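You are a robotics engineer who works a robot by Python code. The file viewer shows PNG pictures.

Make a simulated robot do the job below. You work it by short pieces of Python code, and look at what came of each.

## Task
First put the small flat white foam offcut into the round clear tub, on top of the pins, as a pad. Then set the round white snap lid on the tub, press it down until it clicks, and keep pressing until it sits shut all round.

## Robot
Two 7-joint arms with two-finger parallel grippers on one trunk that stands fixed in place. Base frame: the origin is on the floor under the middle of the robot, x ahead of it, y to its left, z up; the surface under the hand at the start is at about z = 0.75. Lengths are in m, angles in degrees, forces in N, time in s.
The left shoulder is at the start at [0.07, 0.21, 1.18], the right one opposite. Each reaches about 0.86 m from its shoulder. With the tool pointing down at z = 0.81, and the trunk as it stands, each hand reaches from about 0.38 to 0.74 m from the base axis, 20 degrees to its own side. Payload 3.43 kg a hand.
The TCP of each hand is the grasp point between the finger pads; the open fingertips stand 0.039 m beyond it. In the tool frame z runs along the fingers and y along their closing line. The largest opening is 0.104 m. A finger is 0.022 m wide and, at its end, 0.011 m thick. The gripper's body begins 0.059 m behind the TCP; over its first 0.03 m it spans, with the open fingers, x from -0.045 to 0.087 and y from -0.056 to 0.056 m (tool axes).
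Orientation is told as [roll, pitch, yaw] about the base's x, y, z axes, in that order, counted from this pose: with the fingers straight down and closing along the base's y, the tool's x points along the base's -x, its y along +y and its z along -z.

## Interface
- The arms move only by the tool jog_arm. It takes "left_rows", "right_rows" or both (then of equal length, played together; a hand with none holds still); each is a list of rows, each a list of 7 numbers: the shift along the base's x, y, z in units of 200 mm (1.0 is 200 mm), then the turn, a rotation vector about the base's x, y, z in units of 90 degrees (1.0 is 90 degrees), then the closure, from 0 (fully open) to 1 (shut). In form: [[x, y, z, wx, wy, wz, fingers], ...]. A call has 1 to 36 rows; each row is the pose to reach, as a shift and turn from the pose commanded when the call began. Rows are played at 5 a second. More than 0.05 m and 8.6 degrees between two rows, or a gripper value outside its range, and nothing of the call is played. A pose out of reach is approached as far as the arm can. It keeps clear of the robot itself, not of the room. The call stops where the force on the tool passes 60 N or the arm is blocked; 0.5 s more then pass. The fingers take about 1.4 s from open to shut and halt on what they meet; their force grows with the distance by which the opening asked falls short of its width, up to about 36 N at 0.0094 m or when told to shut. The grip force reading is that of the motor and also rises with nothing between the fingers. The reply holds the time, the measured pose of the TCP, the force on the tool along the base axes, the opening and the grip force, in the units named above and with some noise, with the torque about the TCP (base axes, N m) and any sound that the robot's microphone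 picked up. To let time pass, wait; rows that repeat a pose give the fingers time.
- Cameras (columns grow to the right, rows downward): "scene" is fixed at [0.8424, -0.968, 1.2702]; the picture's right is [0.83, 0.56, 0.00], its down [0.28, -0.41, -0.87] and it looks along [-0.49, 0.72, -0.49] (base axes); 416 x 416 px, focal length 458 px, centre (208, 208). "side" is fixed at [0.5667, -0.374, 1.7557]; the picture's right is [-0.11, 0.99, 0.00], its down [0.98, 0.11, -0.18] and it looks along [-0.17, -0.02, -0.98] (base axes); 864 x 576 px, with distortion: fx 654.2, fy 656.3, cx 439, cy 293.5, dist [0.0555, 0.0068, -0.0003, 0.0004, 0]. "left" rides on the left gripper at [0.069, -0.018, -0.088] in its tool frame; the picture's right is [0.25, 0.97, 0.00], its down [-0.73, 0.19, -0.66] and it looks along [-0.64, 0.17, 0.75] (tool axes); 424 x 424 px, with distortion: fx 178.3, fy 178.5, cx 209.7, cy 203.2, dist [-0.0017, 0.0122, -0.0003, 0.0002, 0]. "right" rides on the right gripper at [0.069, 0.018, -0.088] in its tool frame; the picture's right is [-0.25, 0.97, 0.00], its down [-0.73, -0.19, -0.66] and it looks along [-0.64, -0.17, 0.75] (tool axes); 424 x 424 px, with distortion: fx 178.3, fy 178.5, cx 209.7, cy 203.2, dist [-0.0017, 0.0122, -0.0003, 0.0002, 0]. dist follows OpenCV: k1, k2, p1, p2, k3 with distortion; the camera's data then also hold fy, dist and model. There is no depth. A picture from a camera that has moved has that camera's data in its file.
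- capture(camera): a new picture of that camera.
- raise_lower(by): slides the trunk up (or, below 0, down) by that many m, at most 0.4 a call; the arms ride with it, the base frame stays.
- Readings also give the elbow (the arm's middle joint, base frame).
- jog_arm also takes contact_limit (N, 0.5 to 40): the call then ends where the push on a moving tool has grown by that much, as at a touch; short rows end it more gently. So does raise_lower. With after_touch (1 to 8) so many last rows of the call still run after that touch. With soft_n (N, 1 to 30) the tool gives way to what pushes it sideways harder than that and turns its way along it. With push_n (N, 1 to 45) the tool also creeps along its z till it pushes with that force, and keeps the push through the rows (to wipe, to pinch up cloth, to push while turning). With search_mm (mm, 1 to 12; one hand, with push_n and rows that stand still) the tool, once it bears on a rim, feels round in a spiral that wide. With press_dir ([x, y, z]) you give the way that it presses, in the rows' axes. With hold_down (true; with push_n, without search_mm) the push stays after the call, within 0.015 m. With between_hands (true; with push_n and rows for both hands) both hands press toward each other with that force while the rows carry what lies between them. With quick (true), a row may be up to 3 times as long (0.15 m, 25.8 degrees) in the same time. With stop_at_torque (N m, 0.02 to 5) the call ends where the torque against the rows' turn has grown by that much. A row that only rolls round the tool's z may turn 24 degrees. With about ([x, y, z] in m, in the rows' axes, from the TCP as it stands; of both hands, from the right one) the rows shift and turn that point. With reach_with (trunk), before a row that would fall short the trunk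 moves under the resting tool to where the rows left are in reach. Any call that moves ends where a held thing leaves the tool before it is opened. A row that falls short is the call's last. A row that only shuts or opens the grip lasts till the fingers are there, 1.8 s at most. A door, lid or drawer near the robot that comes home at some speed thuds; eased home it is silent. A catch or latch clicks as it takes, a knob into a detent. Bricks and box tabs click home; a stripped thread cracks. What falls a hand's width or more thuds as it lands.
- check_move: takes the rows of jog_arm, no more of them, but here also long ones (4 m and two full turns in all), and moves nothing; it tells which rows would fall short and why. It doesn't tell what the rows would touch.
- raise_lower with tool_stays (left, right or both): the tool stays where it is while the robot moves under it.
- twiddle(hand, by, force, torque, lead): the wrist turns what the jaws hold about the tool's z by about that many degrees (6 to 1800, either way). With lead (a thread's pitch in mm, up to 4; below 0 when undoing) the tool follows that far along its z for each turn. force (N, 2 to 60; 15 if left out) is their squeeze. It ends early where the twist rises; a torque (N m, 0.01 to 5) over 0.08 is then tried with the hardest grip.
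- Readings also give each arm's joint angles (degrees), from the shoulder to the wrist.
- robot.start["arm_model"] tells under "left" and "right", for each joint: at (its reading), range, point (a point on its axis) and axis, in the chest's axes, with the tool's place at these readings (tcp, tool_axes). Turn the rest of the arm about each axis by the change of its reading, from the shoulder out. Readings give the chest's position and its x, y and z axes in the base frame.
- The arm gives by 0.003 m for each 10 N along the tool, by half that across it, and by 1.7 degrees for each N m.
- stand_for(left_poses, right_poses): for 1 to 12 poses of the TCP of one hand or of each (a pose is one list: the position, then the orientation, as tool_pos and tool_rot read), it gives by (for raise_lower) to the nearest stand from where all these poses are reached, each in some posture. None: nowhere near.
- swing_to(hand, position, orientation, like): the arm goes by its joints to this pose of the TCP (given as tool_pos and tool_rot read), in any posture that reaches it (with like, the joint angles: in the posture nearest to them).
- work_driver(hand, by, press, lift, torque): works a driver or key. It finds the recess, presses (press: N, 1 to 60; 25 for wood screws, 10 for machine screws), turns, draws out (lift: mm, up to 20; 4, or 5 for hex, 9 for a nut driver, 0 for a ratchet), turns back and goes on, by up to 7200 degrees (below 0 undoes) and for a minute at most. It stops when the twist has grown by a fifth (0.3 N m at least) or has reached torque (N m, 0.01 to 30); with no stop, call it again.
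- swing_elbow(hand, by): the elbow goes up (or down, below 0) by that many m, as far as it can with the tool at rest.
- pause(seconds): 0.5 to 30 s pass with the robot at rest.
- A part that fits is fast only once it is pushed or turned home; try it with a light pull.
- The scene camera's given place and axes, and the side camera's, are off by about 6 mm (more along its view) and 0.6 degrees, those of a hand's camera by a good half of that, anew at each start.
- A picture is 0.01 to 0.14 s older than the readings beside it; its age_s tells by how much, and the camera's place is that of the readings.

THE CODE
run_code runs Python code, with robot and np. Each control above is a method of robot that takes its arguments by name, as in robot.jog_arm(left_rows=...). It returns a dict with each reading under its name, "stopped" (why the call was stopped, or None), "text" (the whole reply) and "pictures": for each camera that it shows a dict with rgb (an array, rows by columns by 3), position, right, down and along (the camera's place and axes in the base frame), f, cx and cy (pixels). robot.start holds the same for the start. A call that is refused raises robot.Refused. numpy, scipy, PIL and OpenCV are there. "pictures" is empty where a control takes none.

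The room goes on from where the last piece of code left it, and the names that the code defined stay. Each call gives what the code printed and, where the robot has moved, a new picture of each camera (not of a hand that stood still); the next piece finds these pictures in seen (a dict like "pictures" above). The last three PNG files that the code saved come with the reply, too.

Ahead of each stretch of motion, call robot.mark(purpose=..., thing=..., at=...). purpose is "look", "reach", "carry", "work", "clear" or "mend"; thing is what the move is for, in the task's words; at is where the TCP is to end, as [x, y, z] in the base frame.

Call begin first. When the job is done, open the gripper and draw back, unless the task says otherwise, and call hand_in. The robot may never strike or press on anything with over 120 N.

Request:
begin()

```text
The code runs in /workdir/runs/start0.
time: 0.0
left_tool_pos: [0.3075, -0.0346, 1.0766]
left_tool_rot: [0.1, 0.0, 0.1]
left_force: [-0.7, 0.0, 0.7]
left_torque: [0.01, -0.01, 0.03]
left_width: 0.1038
left_finger_force: 0.1
left_joint angles: [128.6, 2.8, -89.9, 125.8, -66.6, 31.4, -140.3]
left_elbow: [0.3461, 0.1953, 1.4004]
right_tool_pos: [0.4015, -0.4707, 1.035]
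right_tool_rot: [0.1, 0.1, 0.0]
right_force: [-0.6, 1.0, -0.1]
right_torque: [-0.01, -0.01, 0.01]
right_width: 0.1041
right_finger_force: 0.1
right_joint angles: [-19.0, 128.0, 7.1, 108.3, -62.6, 28.5, 124.4]
right_elbow: [0.1698, -0.4886, 1.3779]
trunk travel left (down, up): [-0.674, 0.266]
chest position: [0.0033, -0.0026, 1.1791]
chest axes: [[1.0, 0.0, -0.003], [0.0, 1.0, 0.0021], [0.003, -0.0021, 1.0]]
at 0 s; pictures: scene, right, left, side
```

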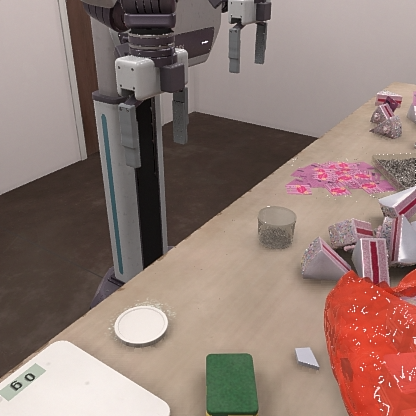

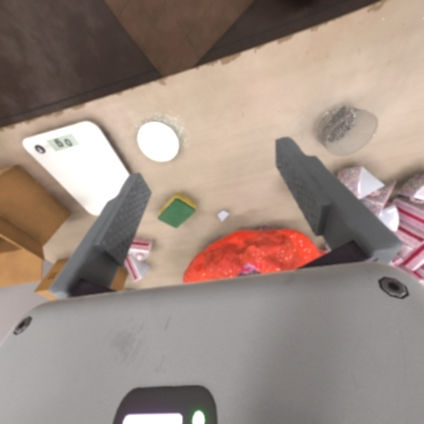

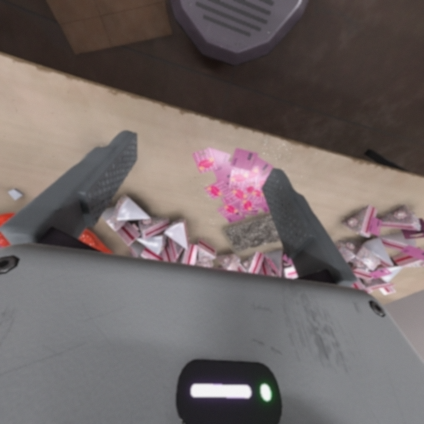

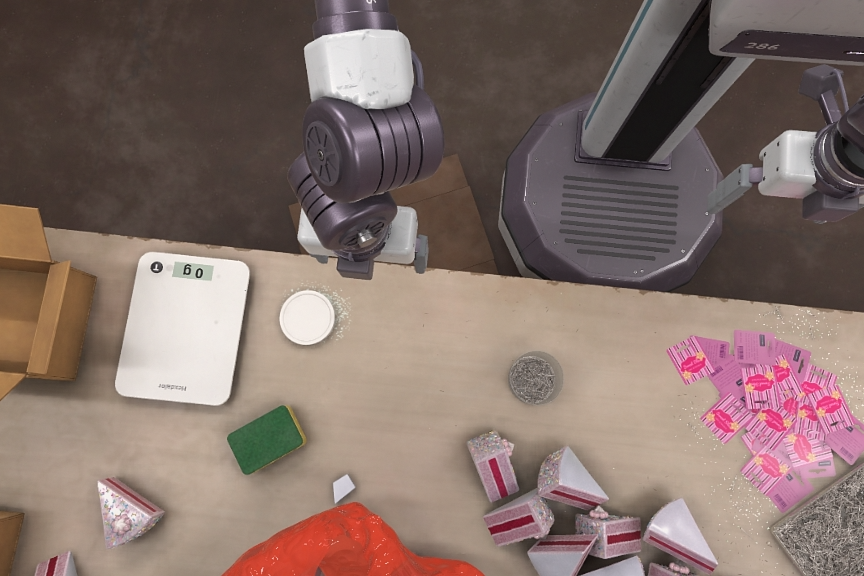

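```python
from PIL import Image
import cv2
S=robot.start
print(S.keys())
P=S['pictures']
for k,v in P.items():
    print(k,{a:(b if a!='rgb' else b.shape) for a,b in v.items()})
def crop(p,x0,y0,x1,y1,s,name):
    im=Image.fromarray(p['rgb']).crop((x0,y0,x1,y1)).resize((int((x1-x0)*s),int((y1-y0)*s)),Image.BICUBIC); im.save(name); return im
crop(P['side'],260,270,600,530,3,'a.png')
crop(P['scene'],90,180,350,400,4,'b.png')
crop(P['right'],110,80,400,260,4,'c.png')
print(S['arm_model'])
```

```text
dict_keys(['stopped', 'text', 'time', 'left_tool_pos', 'left_tool_rot', 'left_force', 'left_torque', 'left_width', 'left_finger_force', 'left_joint angles', 'left_elbow', 'right_tool_pos', 'right_tool_rot', 'right_force', 'right_torque', 'right_width', 'right_finger_force', 'right_joint angles', 'right_elbow', 'trunk travel left (down, up)', 'chest position', 'chest axes', 'pictures', 'arm_model'])
scene {'position': array([ 0.8424, -0.968 ,  1.2702]), 'right': array([0.8286, 0.5598, 0.    ]), 'down': array([ 0.2762, -0.4089, -0.8698]), 'along': array([-0.4869,  0.7207, -0.4934]), 'f': 457.7, 'cx': 208.0, 'cy': 208.0, 'age_s': 0.07, 'rgb': (416, 416, 3)}
right {'position': array([ 0.3319, -0.4526,  1.123 ]), 'right': array([ 2.519e-01,  9.678e-01, -2.000e-04]), 'down': array([ 0.7299, -0.1898,  0.6567]), 'along': array([ 0.6355, -0.1656, -0.7542]), 'f': 178.3, 'cx': 209.7, 'cy': 203.2, 'fy': 178.5, 'dist': array([-0.0017,  0.0122, -0.0003,  0.0002,  0.    ]), 'model': 'radial', 'age_s': 0.029, 'rgb': (424, 424, 3)}
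left {'position': array([ 0.2394, -0.0522,  1.1659]), 'right': array([-0.2536,  0.9673,  0.0016]), 'down': array([0.7287, 0.1899, 0.658 ]), 'along': array([ 0.6361,  0.1681, -0.753 ]), 'f': 178.3, 'cx': 209.7, 'cy': 203.2, 'fy': 178.5, 'dist': array([-0.0017,  0.0122, -0.0003,  0.0002,  0.    ]), 'model': 'radial', 'age_s': 0.044, 'rgb': (424, 424, 3)}
side {'position': array([ 0.5667, -0.374 ,  1.7557]), 'right': array([-0.1107,  0.9938,  0.    ]), 'down': array([ 0.9785,  0.109 , -0.1753]), 'along': array([-0.1742, -0.0194, -0.9845]), 'f': 654.2, 'cx': 439.0, 'cy': 293.5, 'fy': 656.3, 'dist': array([ 0.0555,  0.0068, -0.0003,  0.0004,  0.    ]), 'model': 'radial', 'age_s': 0.121, 'rgb': (576, 864, 3)}
{'left': {'at': [128.56, 2.79, -89.92, 125.78, -66.64, 31.42, -140.26], 'range': [[-66.0, 170.0], [-23.0, 147.0], [-147.0, 147.0], [2.0, 144.0], [-84.0, 84.0], [-115.0, 115.0], [-172.0, 172.0]], 'point': [[0.0664, 0.1413, 0.0002], [0.0664, 0.212, 0.0], [0.1494, 0.2173, 0.0666], [0.3443, 0.1995, 0.2229], [0.2692, -0.0043, 0.1635], [0.2999, -0.0297, 0.0991], [0.3002, -0.0299, 0.0441]], 'axis': [[0.0, -1.0, 0.0021], [-0.6257, 0.0016, 0.7801], [-0.7791, -0.0501, -0.6248], [0.6257, -0.003, -0.78], [-0.6539, 0.5433, -0.5266], [0.6386, 0.7695, 0.001], [-0.0054, 0.0032, 1.0]], 'slides': [False, False, False, False, False, False, False], 'tcp': [0.301, -0.0304, -0.1004], 'tool_axes': [[-1.0, -0.001, -0.0054], [-0.0009, 1.0, -0.0032], [0.0054, -0.0032, -1.0]]}, 'right': {'at': [-19.05, 127.97, 7.06, 108.3, -62.58, 28.51, 124.38], 'range': [[-66.0, 170.0], [-23.0, 147.0], [-147.0, 147.0], [2.0, 144.0], [-84.0, 84.0], [-115.0, 115.0], [-172.0, 172.0]], 'point': [[0.0664, -0.1364, 0.0007], [0.0664, -0.2071, 0.0009], [0.0876, -0.2909, 0.0631], [0.1665, -0.4843, 0.2012], [0.3731, -0.4352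, 0.1263], [0.3939, -0.4652, 0.06], [0.3941, -0.4654, 0.005]], 'axis': [[0.0, -1.0, 0.0021], [-0.9462, 0.0007, 0.3235], [0.199, -0.7871, 0.5838], [0.1369, 0.6122, 0.7788], [0.4937, -0.7237, 0.4822], [0.8253, 0.5647, 0.0024], [0.0052, -0.0032, -1.0]], 'slides': [False, False, False, False, False, False, False], 'tcp': [0.3949, -0.4659, -0.1395], 'tool_axes': [[-1.0, 0.0001, -0.0052], [0.0001, 1.0, -0.0032], [0.0052, -0.0032, -1.0]]}}
at 0 s; pictures: a.png, b.png, c.png
```

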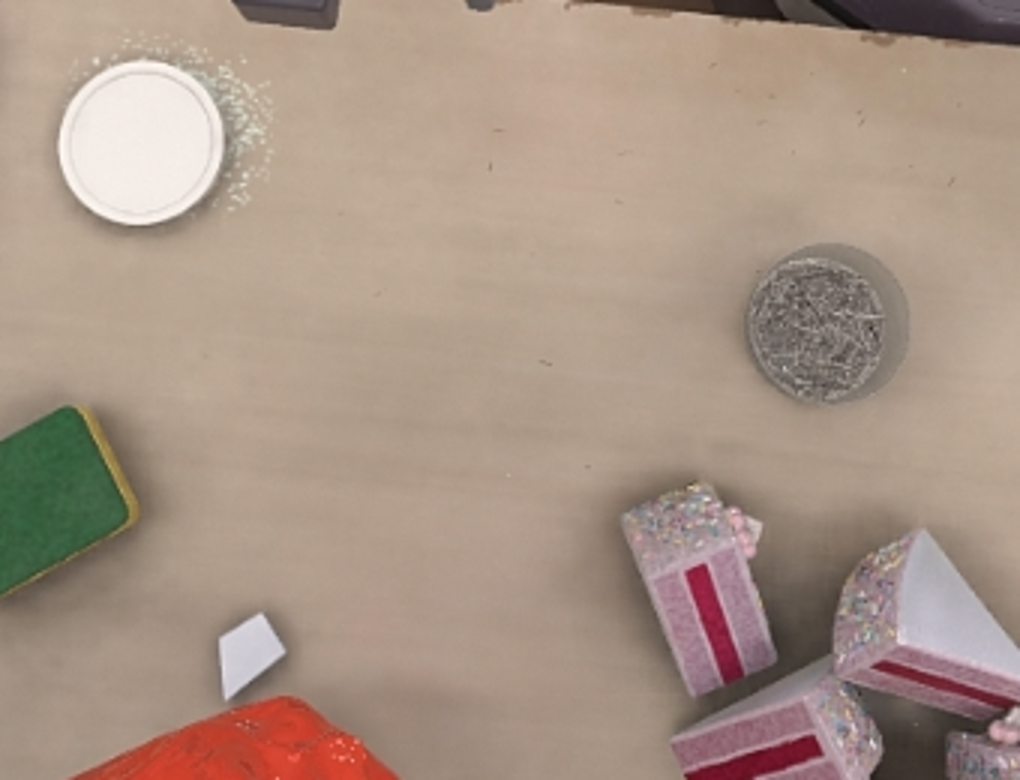

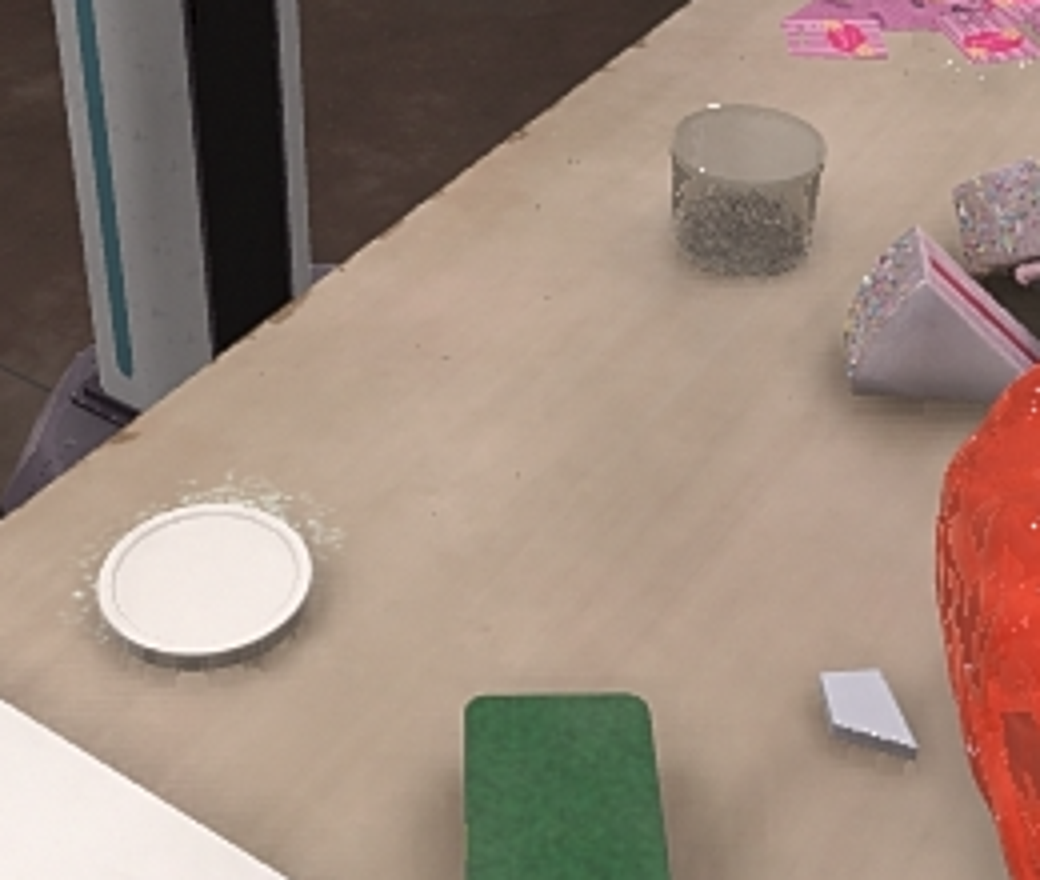

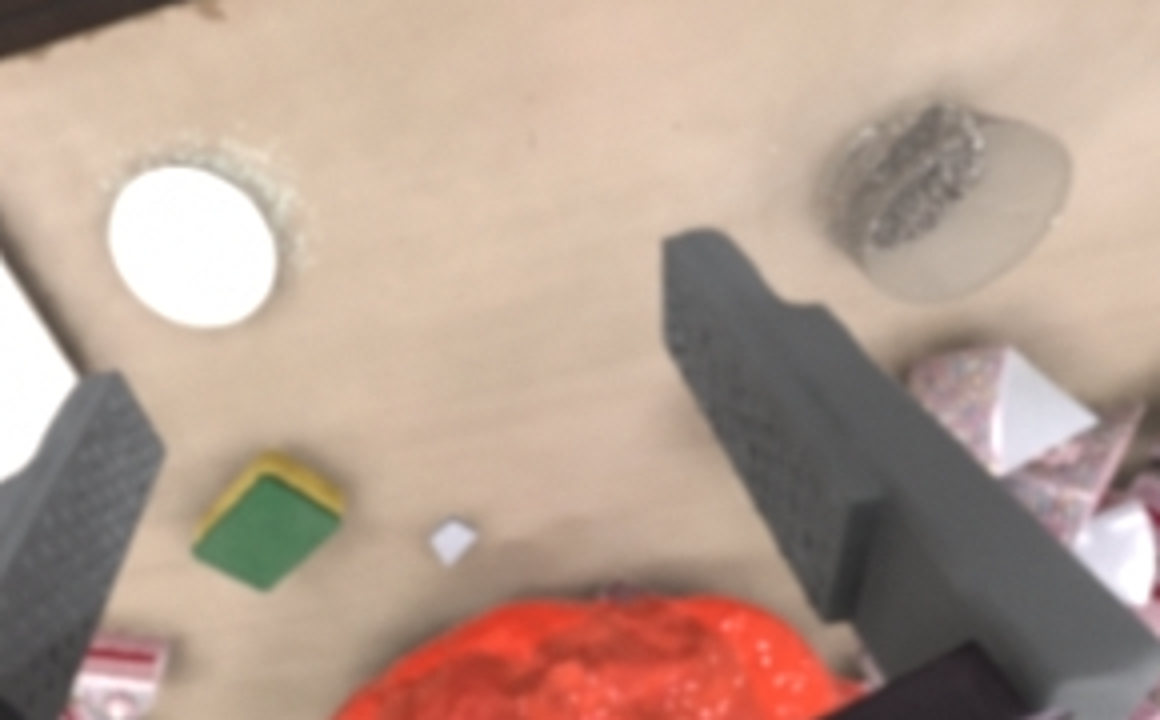

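```python
def K(p): return np.array([[p['f'],0,p['cx']],[0,p.get('fy',p['f']),p['cy']],[0,0,1.]])
def Rm(p): return np.array([p['right'],p['down'],p['along']])
def ray(p,uv):
    d=np.array(p.get('dist',np.zeros(5)),float)
    n=cv2.undistortPoints(np.array(uv,float).reshape(-1,1,2),K(p),d).reshape(-1,2)
    r=np.c_[n,np.ones(len(n))]@Rm(p)
    return r/np.linalg.norm(r,axis=1)[:,None]
def onz(p,uv,z):
    r=ray(p,uv); return p['position']+r*((z-p['position'][2])/r[:,2])[:,None]
def proj(p,X):
    X=np.array(X,float).reshape(-1,3)
    c=(X-p['position'])@Rm(p).T
    d=np.array(p.get('dist',np.zeros(5)),float)
    return cv2.projectPoints(c,np.zeros(3),np.zeros(3),K(p),d)[0].reshape(-1,2)
def tri(obs):
    A=np.zeros((3,3));b=np.zeros(3)
    for p,uv in obs:
        r=ray(p,uv)[0];M=np.eye(3)-np.outer(r,r);A+=M;b+=M@p['position']
    X=np.linalg.solve(A,b)
    return X,[np.round(proj(p,X)[0]-uv,1) for p,uv in obs]
def avg(cam,n=6):
    ps=[robot.capture(camera=cam)['pictures'][cam] for _ in range(n)]
    p=dict(ps[0]);p['rgb']=np.mean([q['rgb'].astype(float) for q in ps],0).round().astype(np.uint8)
    for k in ['position','right','down','along']: p[k]=np.mean([q[k] for q in ps],0)
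    return p
A0={c:avg(c) for c in ['side','scene','right','left']}
def tiles(lst,name,s=10,h=32):
    ims=[]
    for p,(u,v) in lst:
        ims.append(Image.fromarray(p['rgb']).crop((u-h,v-h,u+h,v+h)).resize((2*h*s,2*h*s),Image.BICUBIC))
    W=Image.new('RGB',(sum(i.width for i in ims),ims[0].height));x=0
    for i in ims: W.paste(i,(x,0));x+=i.width
    W.save(name)
tiles([(A0['side'],(344,490)),(A0['scene'],(307,358)),(A0['right'],(223,215))],'a.png',10,24)
tiles([(A0['side'],(307,318)),(A0['scene'],(141,326))],'b.png',10,36)
tiles([(A0['side'],(536,378)),(A0['scene'],(277,227))],'c.png',10,36)
```

```text
at 0 s; pictures: a.png, b.png, c.png
```

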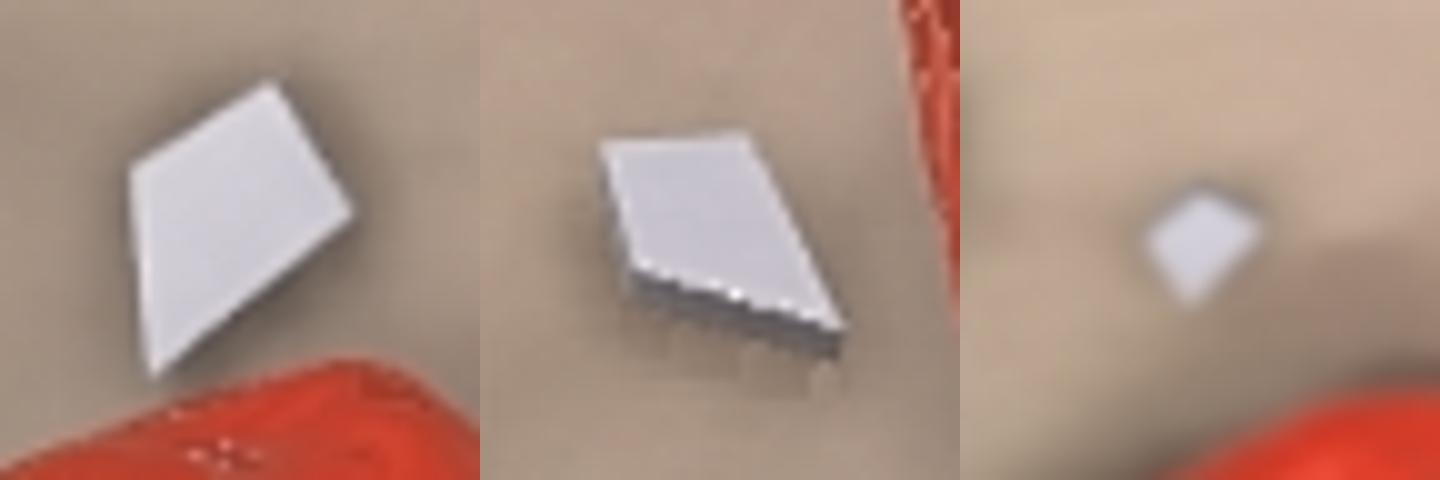

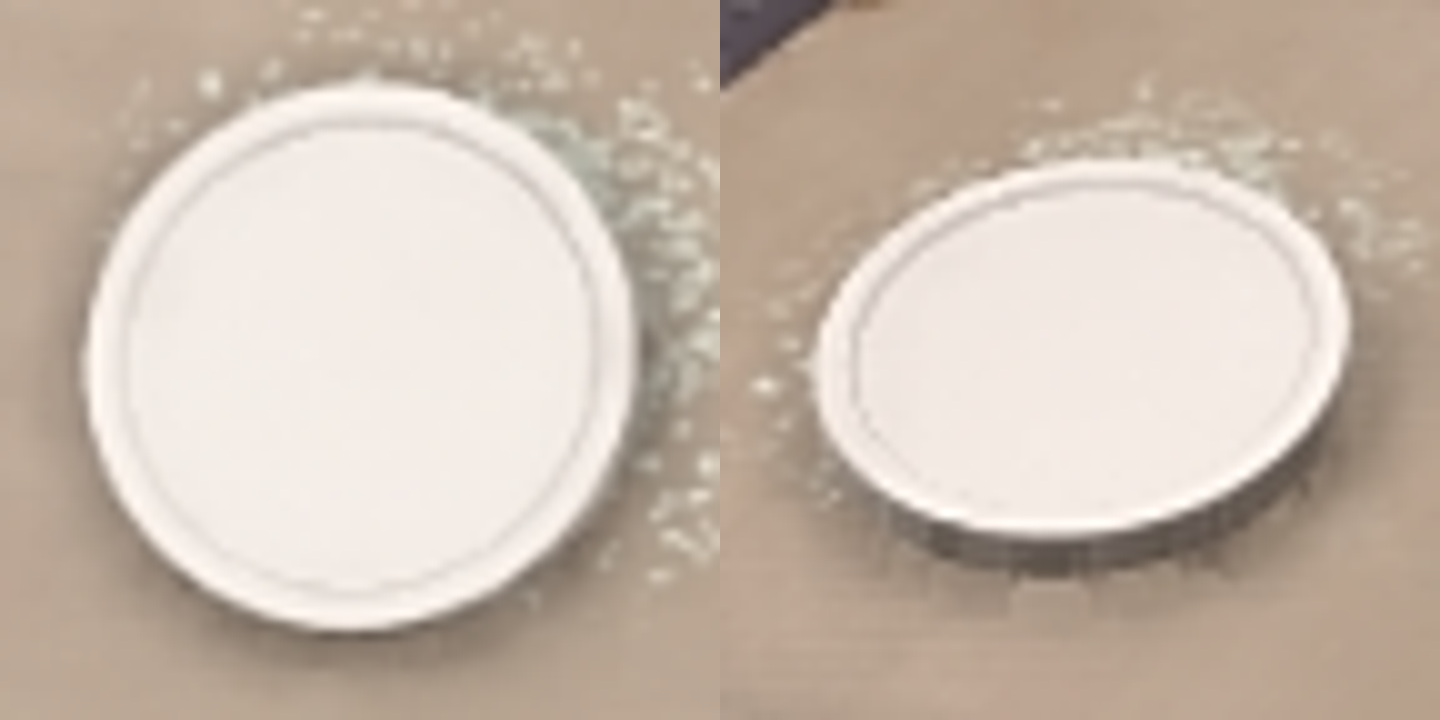

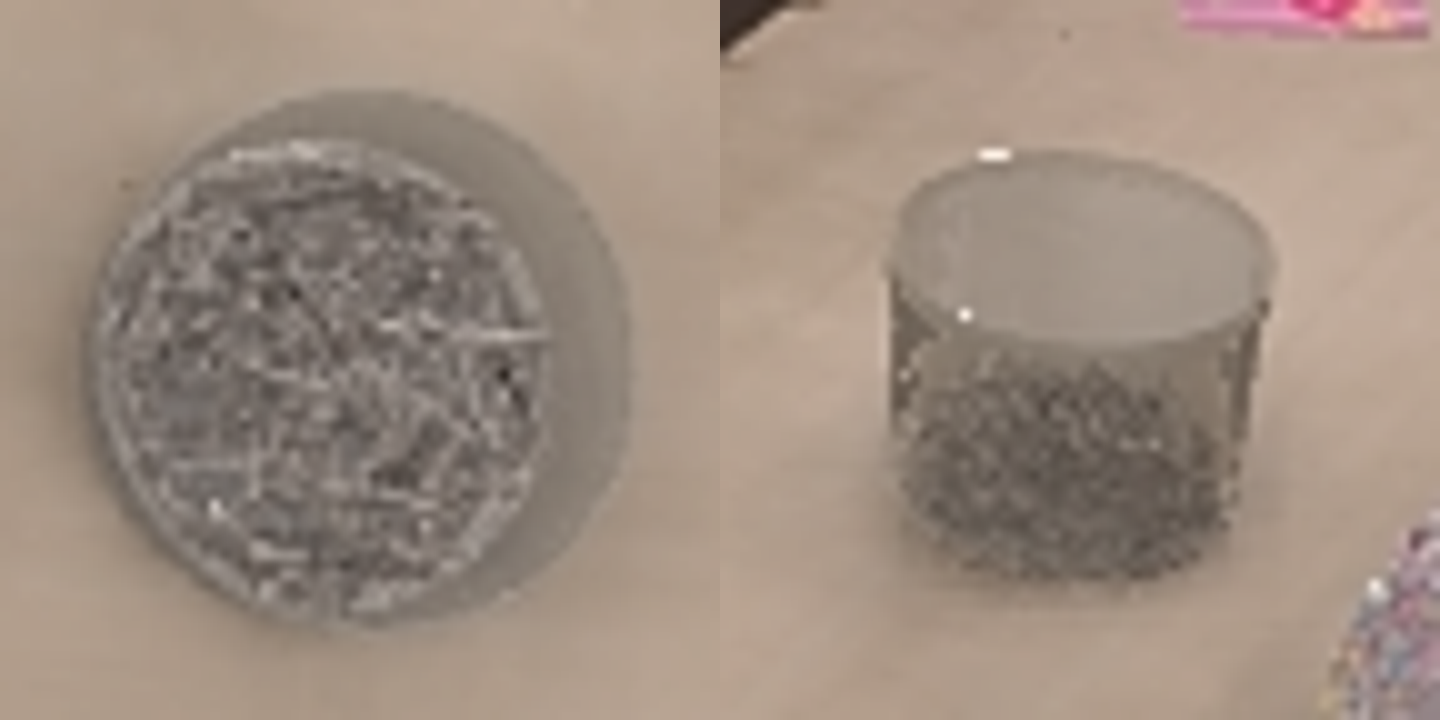

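```python
def T(u,v,h,s,off=0): return lambda x,y: np.array([u-h+(x-off)/s,v-h+y/s])
fs=T(344,490,24,10);fc=T(307,358,24,10,480);fr=T(223,215,24,10,960)
foam_s=[fs(273,78),fs(355,212),fs(150,382),fs(129,170)]
foam_c=[fc(599,143),fc(747,131),fc(850,330),fc(631,266)]
foam_r=[fr(1205,187),fr(1267,228),fr(1190,312),fr(1143,238)]
sd,sc,rr=A0['side'],A0['scene'],A0['right']
for a,b,c in zip(foam_s,foam_c,foam_r):
    print(tri([(sd,a),(sc,b)]),tri([(sd,a),(sc,b),(rr,c)]))
print(onz(sd,foam_s,.756));print(onz(sc,foam_c,.756));print(onz(rr,foam_r,.756))
ls=T(307,318,36,10);lc=T(141,326,36,10,720)
print('lid',tri([(sd,ls(361,357)),(sc,lc(1083,348))]),tri([(sd,ls(361,357)),(sc,lc(1083,348)),(rr,(110+193/4,80+247/4))]))
print(onz(sd,[ls(85,360),ls(638,345),ls(365,81),ls(352,632)],.76))
ts=T(536,378,36,10);tc=T(277,227,36,10,720)
print('tub',tri([(sd,ts(362,360)),(sc,tc(1083,250))]))
print(onz(sd,[ts(90,360),ts(634,360),ts(365,88),ts(360,630)],.81))
print('tubbase',onz(sc,[tc(1070,582),tc(905,490),tc(1230,510)],.75))
```

```text
(array([ 0.67463387, -0.496745  ,  0.75831359]), [array([0.5, 2.2]), array([-2.1, -0.2])]) (array([ 0.67418827, -0.4985419 ,  0.75815735]), [array([-0.6,  1.7]), array([-2.9,  0.5]), array([1.1, 0.3])])
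(array([ 0.69186235, -0.48232361,  0.75829918]), [array([0.5, 2.1]), array([-2.1, -0.2])]) (array([ 0.69182459, -0.48447942,  0.75953378]), [array([-1.1,  2. ]), array([-2.6,  0.1]), array([ 1., -0.])])
(array([ 0.71851055, -0.50874637,  0.75820006]), [array([0.4, 2.2]), array([-2.2, -0.3])]) (array([ 0.71852076, -0.51178502,  0.76089738]), [array([-1.9,  2.2]), array([-2.8, -0.2]), array([ 1.3, -0.2])])
(array([ 0.68899906, -0.5159906 ,  0.75918915]), [array([0.4, 1.8]), array([-1.8, -0.2])]) (array([ 0.68844436, -0.51856209,  0.75949284]), [array([-1.3,  1.2]), array([-2.9,  0.6]), array([1.5, 0.3])])
[[ 0.67199905 -0.49818133  0.756     ]
 [ 0.6893601  -0.48362096  0.756     ]
 [ 0.7159562  -0.51006617  0.756     ]
 [ 0.68706052 -0.51735865  0.756     ]]
[[ 0.67669999 -0.49329643  0.756     ]
 [ 0.6938917  -0.47885673  0.756     ]
 [ 0.72076486 -0.50545689  0.756     ]
 [ 0.69031842 -0.51210404  0.756     ]]
[[ 0.67441473 -0.50165107  0.756     ]
 [ 0.69473462 -0.48765433  0.756     ]
 [ 0.72371648 -0.51644261  0.756     ]
 [ 0.68968987 -0.52309957  0.756     ]]
lid (array([ 0.45410856, -0.58779898,  0.75922514]), [array([1.4, 2.8]), array([-3. , -0.5])]) (array([ 0.45179912, -0.58973919,  0.75832512]), [array([0.5, 1.2]), array([-4.9,  0.1]), array([2.6, 1.3])])
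[[ 0.4553148  -0.63211069  0.76      ]
 [ 0.44373836 -0.54856343  0.76      ]
 [ 0.40772774 -0.59602343  0.76      ]
 [ 0.49202138 -0.58555305  0.76      ]]
tub (array([ 0.51024767, -0.23761564,  0.80348874]), [array([1.2, 3.6]), array([-2.7, -0.2])])
[[ 0.51013856 -0.27936457  0.81      ]
 [ 0.50137211 -0.20215573  0.81      ]
 [ 0.46702364 -0.2435143   0.81      ]
 [ 0.54359188 -0.23787643  0.81      ]]
tubbase [[ 0.53399579 -0.27003124  0.75      ]
 [ 0.49101798 -0.25924031  0.75      ]
 [ 0.54938607 -0.22867724  0.75      ]]
at 0 s; pictures: none, as the robot has not moved
```

```python
crop(sc,100,40,220,180,7,'a.png')
crop(sc,280,230,416,416,6,'b.png')
crop(rr,30,120,424,320,3.5,'c.png')
for z in (0.75,0.78,0.80,0.83,0.86):
    print(z,np.round(onz(sd,[(356,502),(340,505),(320,513),(375,513),(395,535)],z)[:,:2],3).tolist())
    print('  sc',np.round(onz(sc,[(343,416),(333,380),(326,340),(324,315),(327,295),(347,272)],z)[:,:2],3).tolist())
    print('  rr',np.round(onz(rr,[(184,275),(200,253),(220,239),(240,230),(265,229),(290,229),(310,238)],z)[:,:2],3).tolist())
for rot in ([0,0,14],[0,-10,14],[0,0,-49]):
    print(rot,robot.stand_for(right_poses=[[0.695,-0.50,0.79]+rot,[0.695,-0.5,0.9]+rot,[0.51,-0.24,0.81]+rot,[0.51,-0.24,0.92]+rot,[0.452,-0.59,0.79,0,0,0]])['text'])
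```

```text
0.75 [[0.711, -0.481], [0.717, -0.503], [0.731, -0.531], [0.723, -0.451], [0.75, -0.418]]
  sc [[0.774, -0.558], [0.743, -0.511], [0.707, -0.446], [0.684, -0.395], [0.669, -0.345], [0.676, -0.263]]
  rr [[1.012, -0.743], [0.871, -0.63], [0.809, -0.541], [0.78, -0.469], [0.795, -0.392], [0.815, -0.315], [0.879, -0.249]]
0.78 [[0.706, -0.478], [0.713, -0.5], [0.726, -0.526], [0.718, -0.449], [0.744, -0.417]]
  sc [[0.778, -0.582], [0.749, -0.538], [0.715, -0.476], [0.693, -0.428], [0.679, -0.381], [0.686, -0.304]]
  rr [[0.957, -0.72], [0.828, -0.616], [0.771, -0.534], [0.744, -0.468], [0.758, -0.397], [0.776, -0.326], [0.835, -0.266]]
0.8 [[0.703, -0.475], [0.71, -0.497], [0.723, -0.523], [0.715, -0.447], [0.74, -0.416]]
  sc [[0.781, -0.598], [0.753, -0.555], [0.72, -0.496], [0.699, -0.45], [0.686, -0.405], [0.692, -0.331]]
  rr [[0.921, -0.704], [0.799, -0.606], [0.745, -0.529], [0.72, -0.467], [0.733, -0.4], [0.75, -0.334], [0.806, -0.277]]
0.83 [[0.699, -0.472], [0.705, -0.493], [0.718, -0.518], [0.71, -0.445], [0.735, -0.415]]
  sc [[0.784, -0.621], [0.758, -0.582], [0.728, -0.526], [0.708, -0.483], [0.696, -0.441], [0.702, -0.371]]
  rr [[0.866, -0.681], [0.756, -0.592], [0.707, -0.522], [0.684, -0.466], [0.696, -0.405], [0.712, -0.345], [0.762, -0.293]]
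0.86 [[0.695, -0.469], [0.701, -0.489], [0.713, -0.514], [0.706, -0.443], [0.73, -0.413]]
  sc [[0.788, -0.645], [0.764, -0.608], [0.736, -0.556], [0.717, -0.516], [0.706, -0.477], [0.711, -0.412]]
  rr [[0.811, -0.657], [0.712, -0.578], [0.668, -0.515], [0.648, -0.464], [0.659, -0.41], [0.673, -0.356], [0.718, -0.309]]
[0, 0, 14] by: None
[0, -10, 14] by: None
[0, 0, -49] by: None
at 0 s; pictures: scene, side, a.png, b.png, c.png
```

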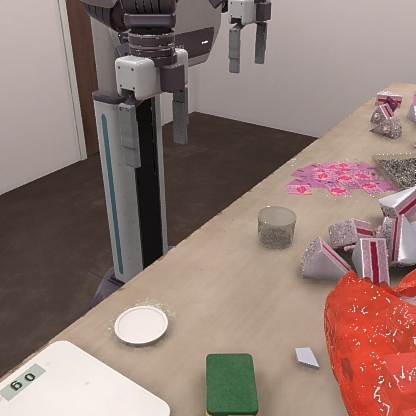

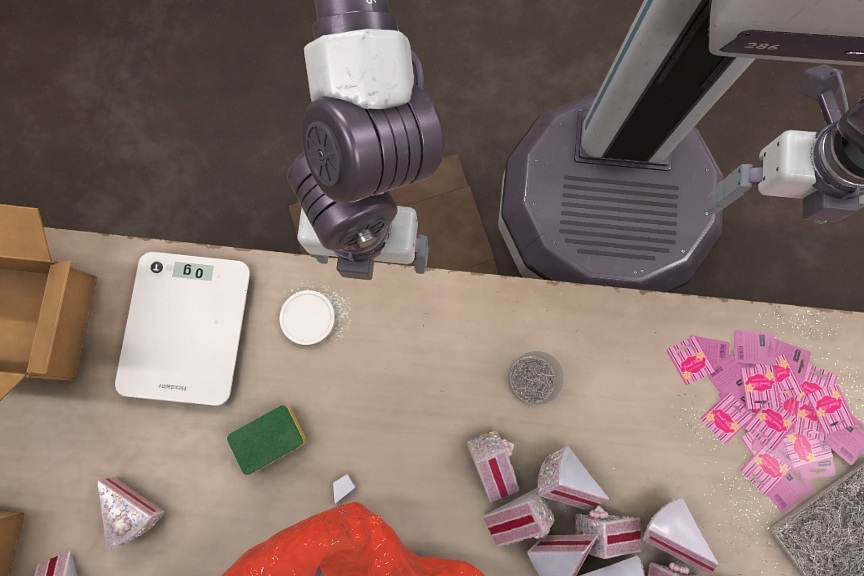

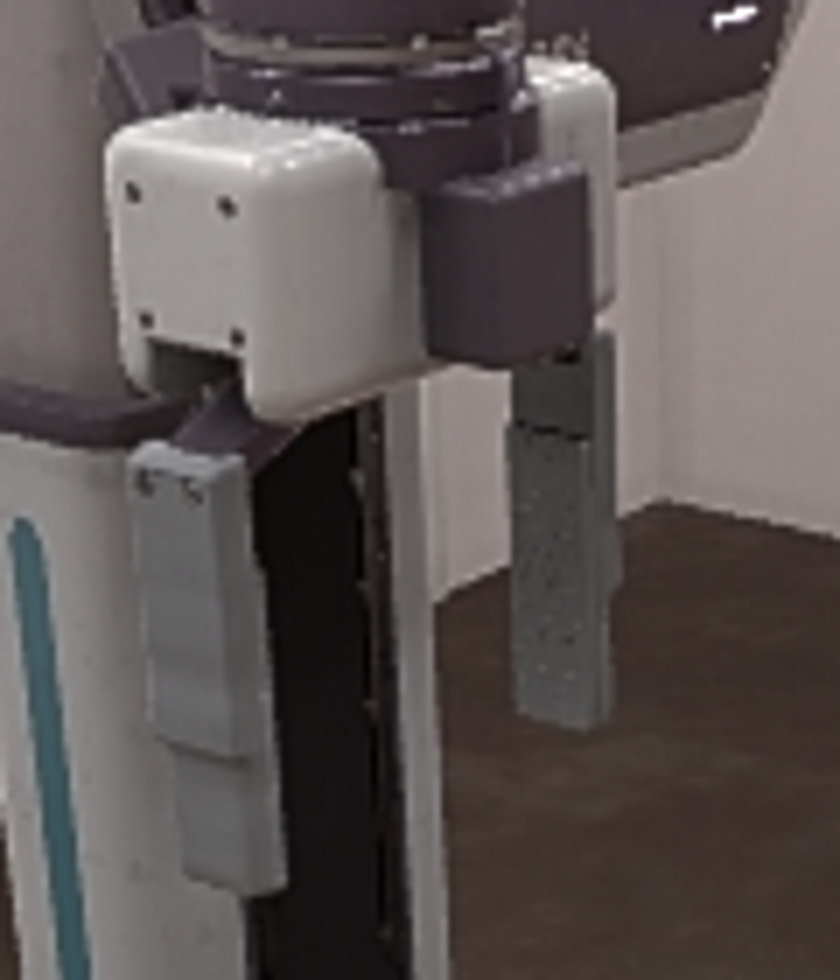

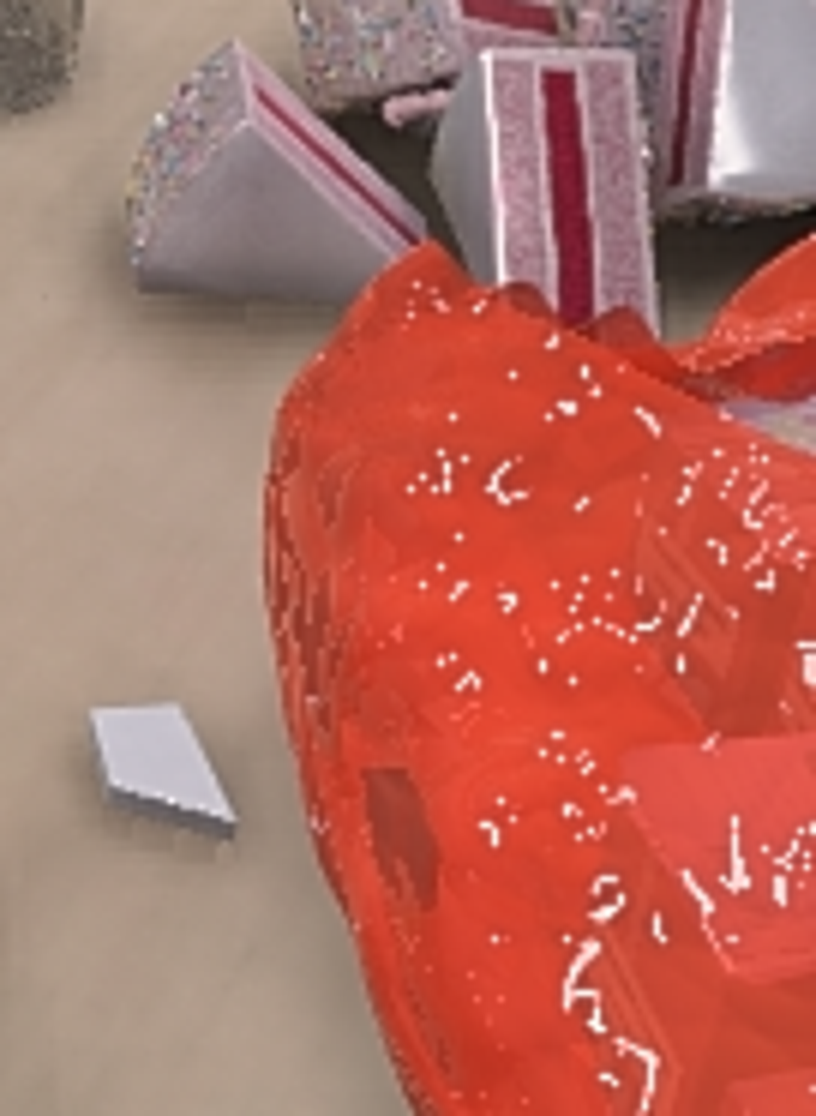

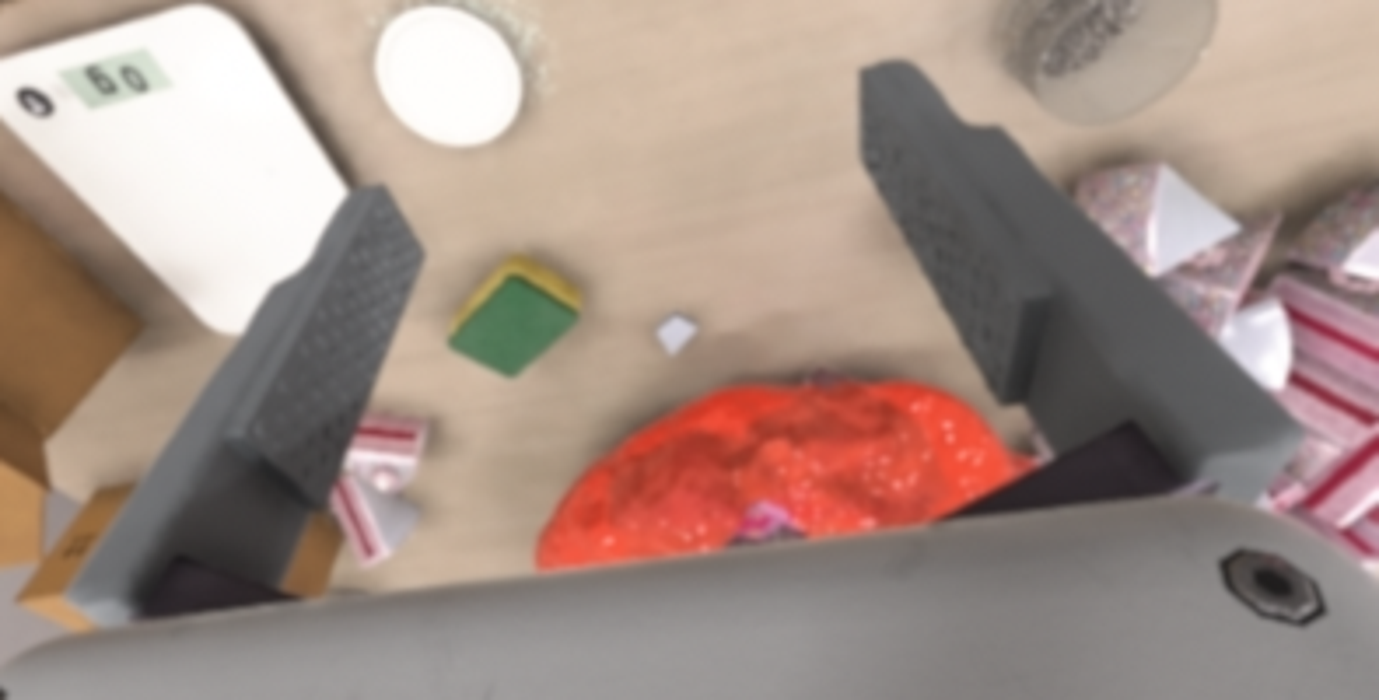

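```python
from scipy.spatial.transform import Rotation as Ro
R0=np.diag([-1.,1,-1])
def Rt(rpy): return Ro.from_euler('xyz',rpy,degrees=True).as_matrix()@R0
for yaw in (14,-20,-45):
  for th in (15,25,35,45):
    R=Rt([0,-th,yaw]);p=np.array([0.695,-0.5,0.755])-R[:,2]*0.05
    r=robot.stand_for(right_poses=[list(p)+[0,-th,yaw],list(p-R[:,2]*0.08)+[0,-th,yaw]])
    print(yaw,th,r['text'])
print(robot.stand_for(right_poses=[[0.51,-0.24,0.81,0,0,0],[0.51,-0.24,0.92,0,0,0],[0.452,-0.59,0.79,0,0,0]])['text'])
def red(p):
    a=p['rgb'].astype(int);m=((a[...,0]-a[...,1]>75)&(a[...,0]-a[...,2]>85)&(a[...,1]>=a[...,2]-5)).astype(np.uint8)
    m=cv2.morphologyEx(m,cv2.MORPH_CLOSE,np.ones((7,7),np.uint8))
    n,l,st,_=cv2.connectedComponentsWithStats(m);m=(l==1+np.argmax(st[1:,4])).astype(np.uint8)
    m=np.maximum.accumulate(m,0)
    return m
g=np.mgrid[0.6:0.82:0.004,-0.65:-0.3:0.004,0.75:1.0:0.005].reshape(3,-1).T
def hull(ps):
    keep=np.ones(len(g),bool)
    for p in ps:
        m=red(p);uv=np.floor(proj(p,g)).astype(int)
        u=np.clip(uv[:,0],0,m.shape[1]-1);v=np.clip(uv[:,1],0,m.shape[0]-1)
        keep&=m[v,u]>0
    return g[keep]
H=hull([sd,sc,rr])
ys=np.arange(-0.57,-0.38,0.02)
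print('     ',np.round(ys,2))
for z in np.arange(0.76,0.95,0.02):
    print(round(z,2),[ (round(H[m,0].min(),3) if m.any() else None) for y in ys for m in [(abs(H[:,2]-z)<.003)&(abs(H[:,1]-y)<.003)]])
crop(A0['left'],0,150,200,290,6,'a.png')
```

```text
14 15 by: None
14 25 by: -0.1
14 35 by: -0.2
14 45 by: -0.2
-20 15 by: None
-20 25 by: -0.1
-20 35 by: -0.2
-20 45 by: -0.2
-45 15 by: None
-45 25 by: -0.1
-45 35 by: -0.2
-45 45 by: -0.2
by: -0.1
      [-0.57 -0.55 -0.53 -0.51 -0.49 -0.47 -0.45 -0.43 -0.41 -0.39]
0.76 [None, np.float64(0.808), np.float64(0.796), np.float64(0.784), np.float64(0.776), np.float64(0.776), np.float64(0.776), np.float64(0.784), np.float64(0.784), np.float64(0.792)]
0.78 [np.float64(0.796), np.float64(0.784), np.float64(0.772), np.float64(0.764), np.float64(0.752), np.float64(0.752), np.float64(0.752), np.float64(0.76), np.float64(0.76), np.float64(0.768)]
0.8 [np.float64(0.772), np.float64(0.76), np.float64(0.752), np.float64(0.736), np.float64(0.728), np.float64(0.724), np.float64(0.728), np.float64(0.736), np.float64(0.748), np.float64(0.76)]
0.82 [np.float64(0.752), np.float64(0.74), np.float64(0.732), np.float64(0.724), np.float64(0.716), np.float64(0.708), np.float64(0.716), np.float64(0.724), np.float64(0.744), np.float64(0.756)]
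0.84 [np.float64(0.752), np.float64(0.74), np.float64(0.728), np.float64(0.72), np.float64(0.712), np.float64(0.708), np.float64(0.712), np.float64(0.72), np.float64(0.736), np.float64(0.752)]
0.86 [np.float64(0.752), np.float64(0.736), np.float64(0.724), np.float64(0.72), np.float64(0.712), np.float64(0.708), np.float64(0.712), np.float64(0.716), np.float64(0.74), np.float64(0.784)]
0.88 [np.float64(0.752), np.float64(0.736), np.float64(0.724), np.float64(0.716), np.float64(0.716), np.float64(0.716), np.float64(0.72), np.float64(0.784), np.float64(0.788), np.float64(0.792)]
0.9 [np.float64(0.748), np.float64(0.736), np.float64(0.724), np.float64(0.724), np.float64(0.724), np.float64(0.724), np.float64(0.788), np.float64(0.792), np.float64(0.8), None]
0.92 [np.float64(0.748), np.float64(0.732), np.float64(0.732), np.float64(0.732), np.float64(0.732), np.float64(0.792), np.float64(0.796), np.float64(0.816), None, None]
0.94 [np.float64(0.744), np.float64(0.736), np.float64(0.74), np.float64(0.796), np.float64(0.796), np.float64(0.804), None, None, None, None]
at 0 s; pictures: scene, side, a.png
```

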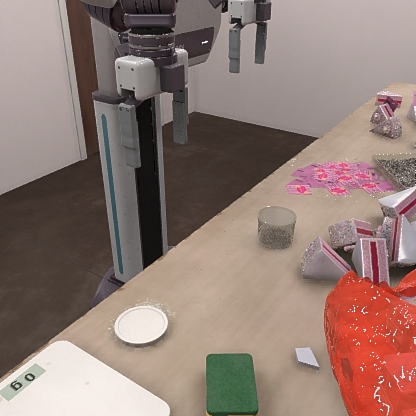

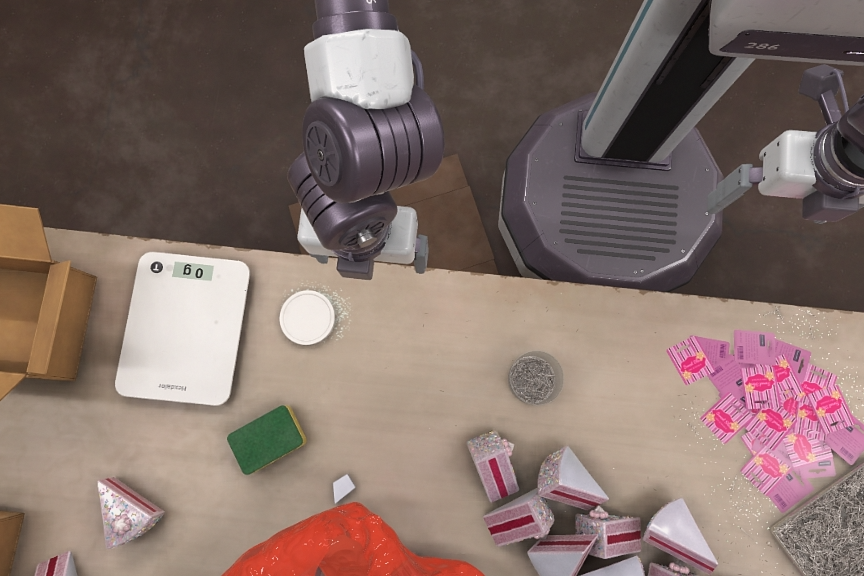

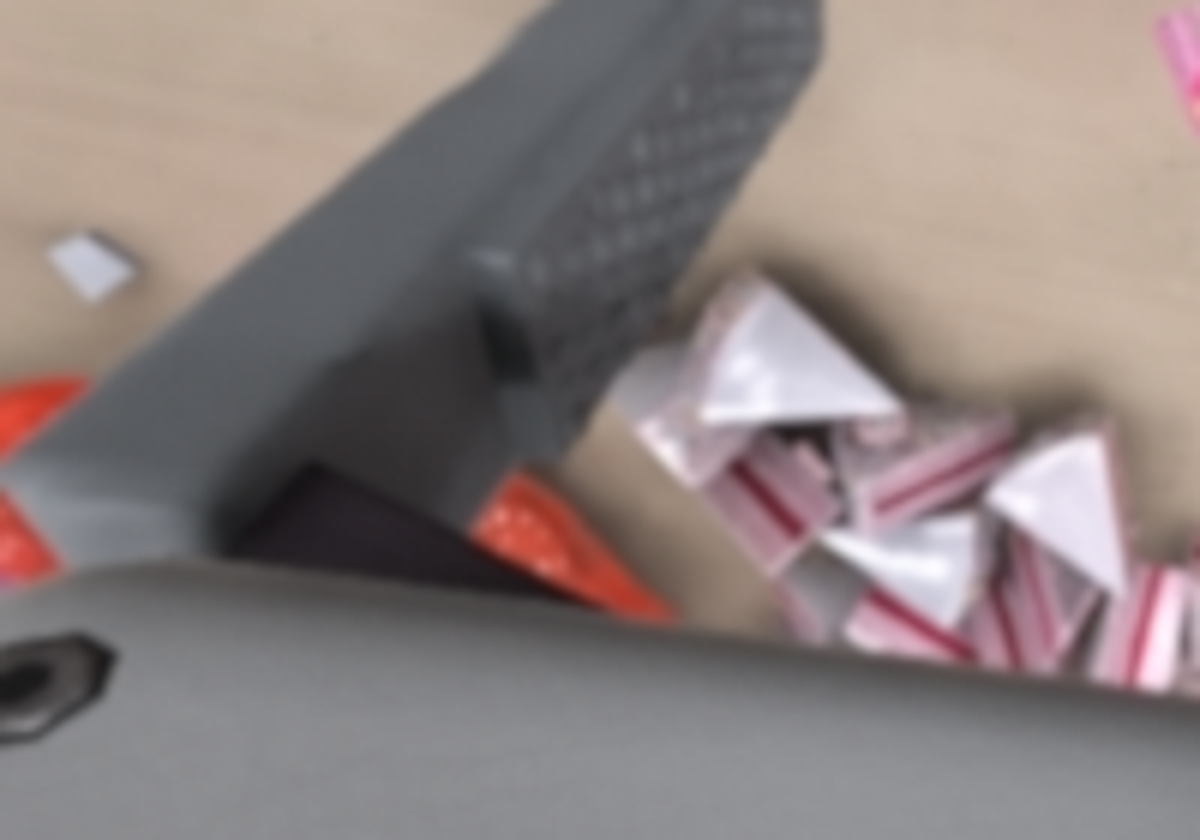

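```python
from scipy.spatial import cKDTree
def box(x,y,z,s=0.005):
    return np.array(np.meshgrid(*[np.linspace(a,b,int(abs(b-a)/s)+2) for a,b in (x,y,z)])).reshape(3,-1).T
def grip_pts(w,tip=0.05):
    L=[]
    for s in (1,-1):
        L+= [box((-.011,.011),(s*w/2,s*(w/2+.011)),(tip-.025,tip)),box((-.011,.011),(s*w/2,s*(w/2+.018)),(-.045,tip-.025))]
    L+=[box((-.026,.026),(-.056,.056),(-.11,-.059)),box((-.045,0),(-.02,.02),(-.1,-.059)),box((0,.087),(-.01,.04),(-.11,-.07)),box((-.035,.035),(-.035,.035),(-.22,-.11))]
    return np.vstack(L)
tr=cKDTree(H[H[:,2]<0.91])
G=grip_pts(0.042)
for yaw in (14,0,-20,-35,-42,-49):
  print(yaw,[(th,round(tr.query(np.array([0.694,-0.5,0.756])+(G-[0,0,.05])@Rt([0,-th,yaw]).T)[0].min(),3).item()) for th in (20,25,30,35,40,45)])
# overlay of the fingertips
def overlay(p,sets,box_,s,name):
    x0,y0,x1,y1=box_
    im=np.array(Image.fromarray(p['rgb']).crop(box_).resize((int((x1-x0)*s),int((y1-y0)*s)),Image.BICUBIC))
    for X,col in sets:
        uv=(proj(p,X)-[x0,y0])*s
        cv2.polylines(im,[np.round(uv).astype(np.int32)],True,col,1,cv2.LINE_AA)
    Image.fromarray(im).save(name)
def tips(pos,rot,w,tip):
    R=Rt(rot)
    return [(np.array(pos)+np.array([[.011,s*w/2,tip],[-.011,s*w/2,tip],[-.011,s*w/2,tip-.05],[.011,s*w/2,tip-.05],[.011,s*w/2,tip],[.011,s*(w/2+.011),tip],[-.011,s*(w/2+.011),tip],[-.011,s*w/2,tip]])@R.T,(0,255,0)) for s in (1,-1)]
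tp=tips(S['right_tool_pos'],S['right_tool_rot'],.104,.039)+tips(S['left_tool_pos'],S['left_tool_rot'],.104,.039)
overlay(sc,tp,(100,0,290,180),6,'a.png');overlay(rr,tp[:2],(40,120,400,300),4,'b.png');overlay(sd,tp,(380,150,780,290),4,'c.png')
```

```text
14 [(20, 0.013), (25, 0.024), (30, 0.034), (35, 0.039), (40, 0.041), (45, 0.043)]
0 [(20, 0.013), (25, 0.023), (30, 0.031), (35, 0.034), (40, 0.037), (45, 0.039)]
-20 [(20, 0.008), (25, 0.014), (30, 0.018), (35, 0.022), (40, 0.027), (45, 0.029)]
-35 [(20, 0.001), (25, 0.004), (30, 0.008), (35, 0.013), (40, 0.017), (45, 0.021)]
-42 [(20, 0.001), (25, 0.001), (30, 0.004), (35, 0.009), (40, 0.013), (45, 0.017)]
-49 [(20, 0.0), (25, 0.001), (30, 0.001), (35, 0.003), (40, 0.008), (45, 0.012)]
at 0 s; pictures: a.png, b.png, c.png
```

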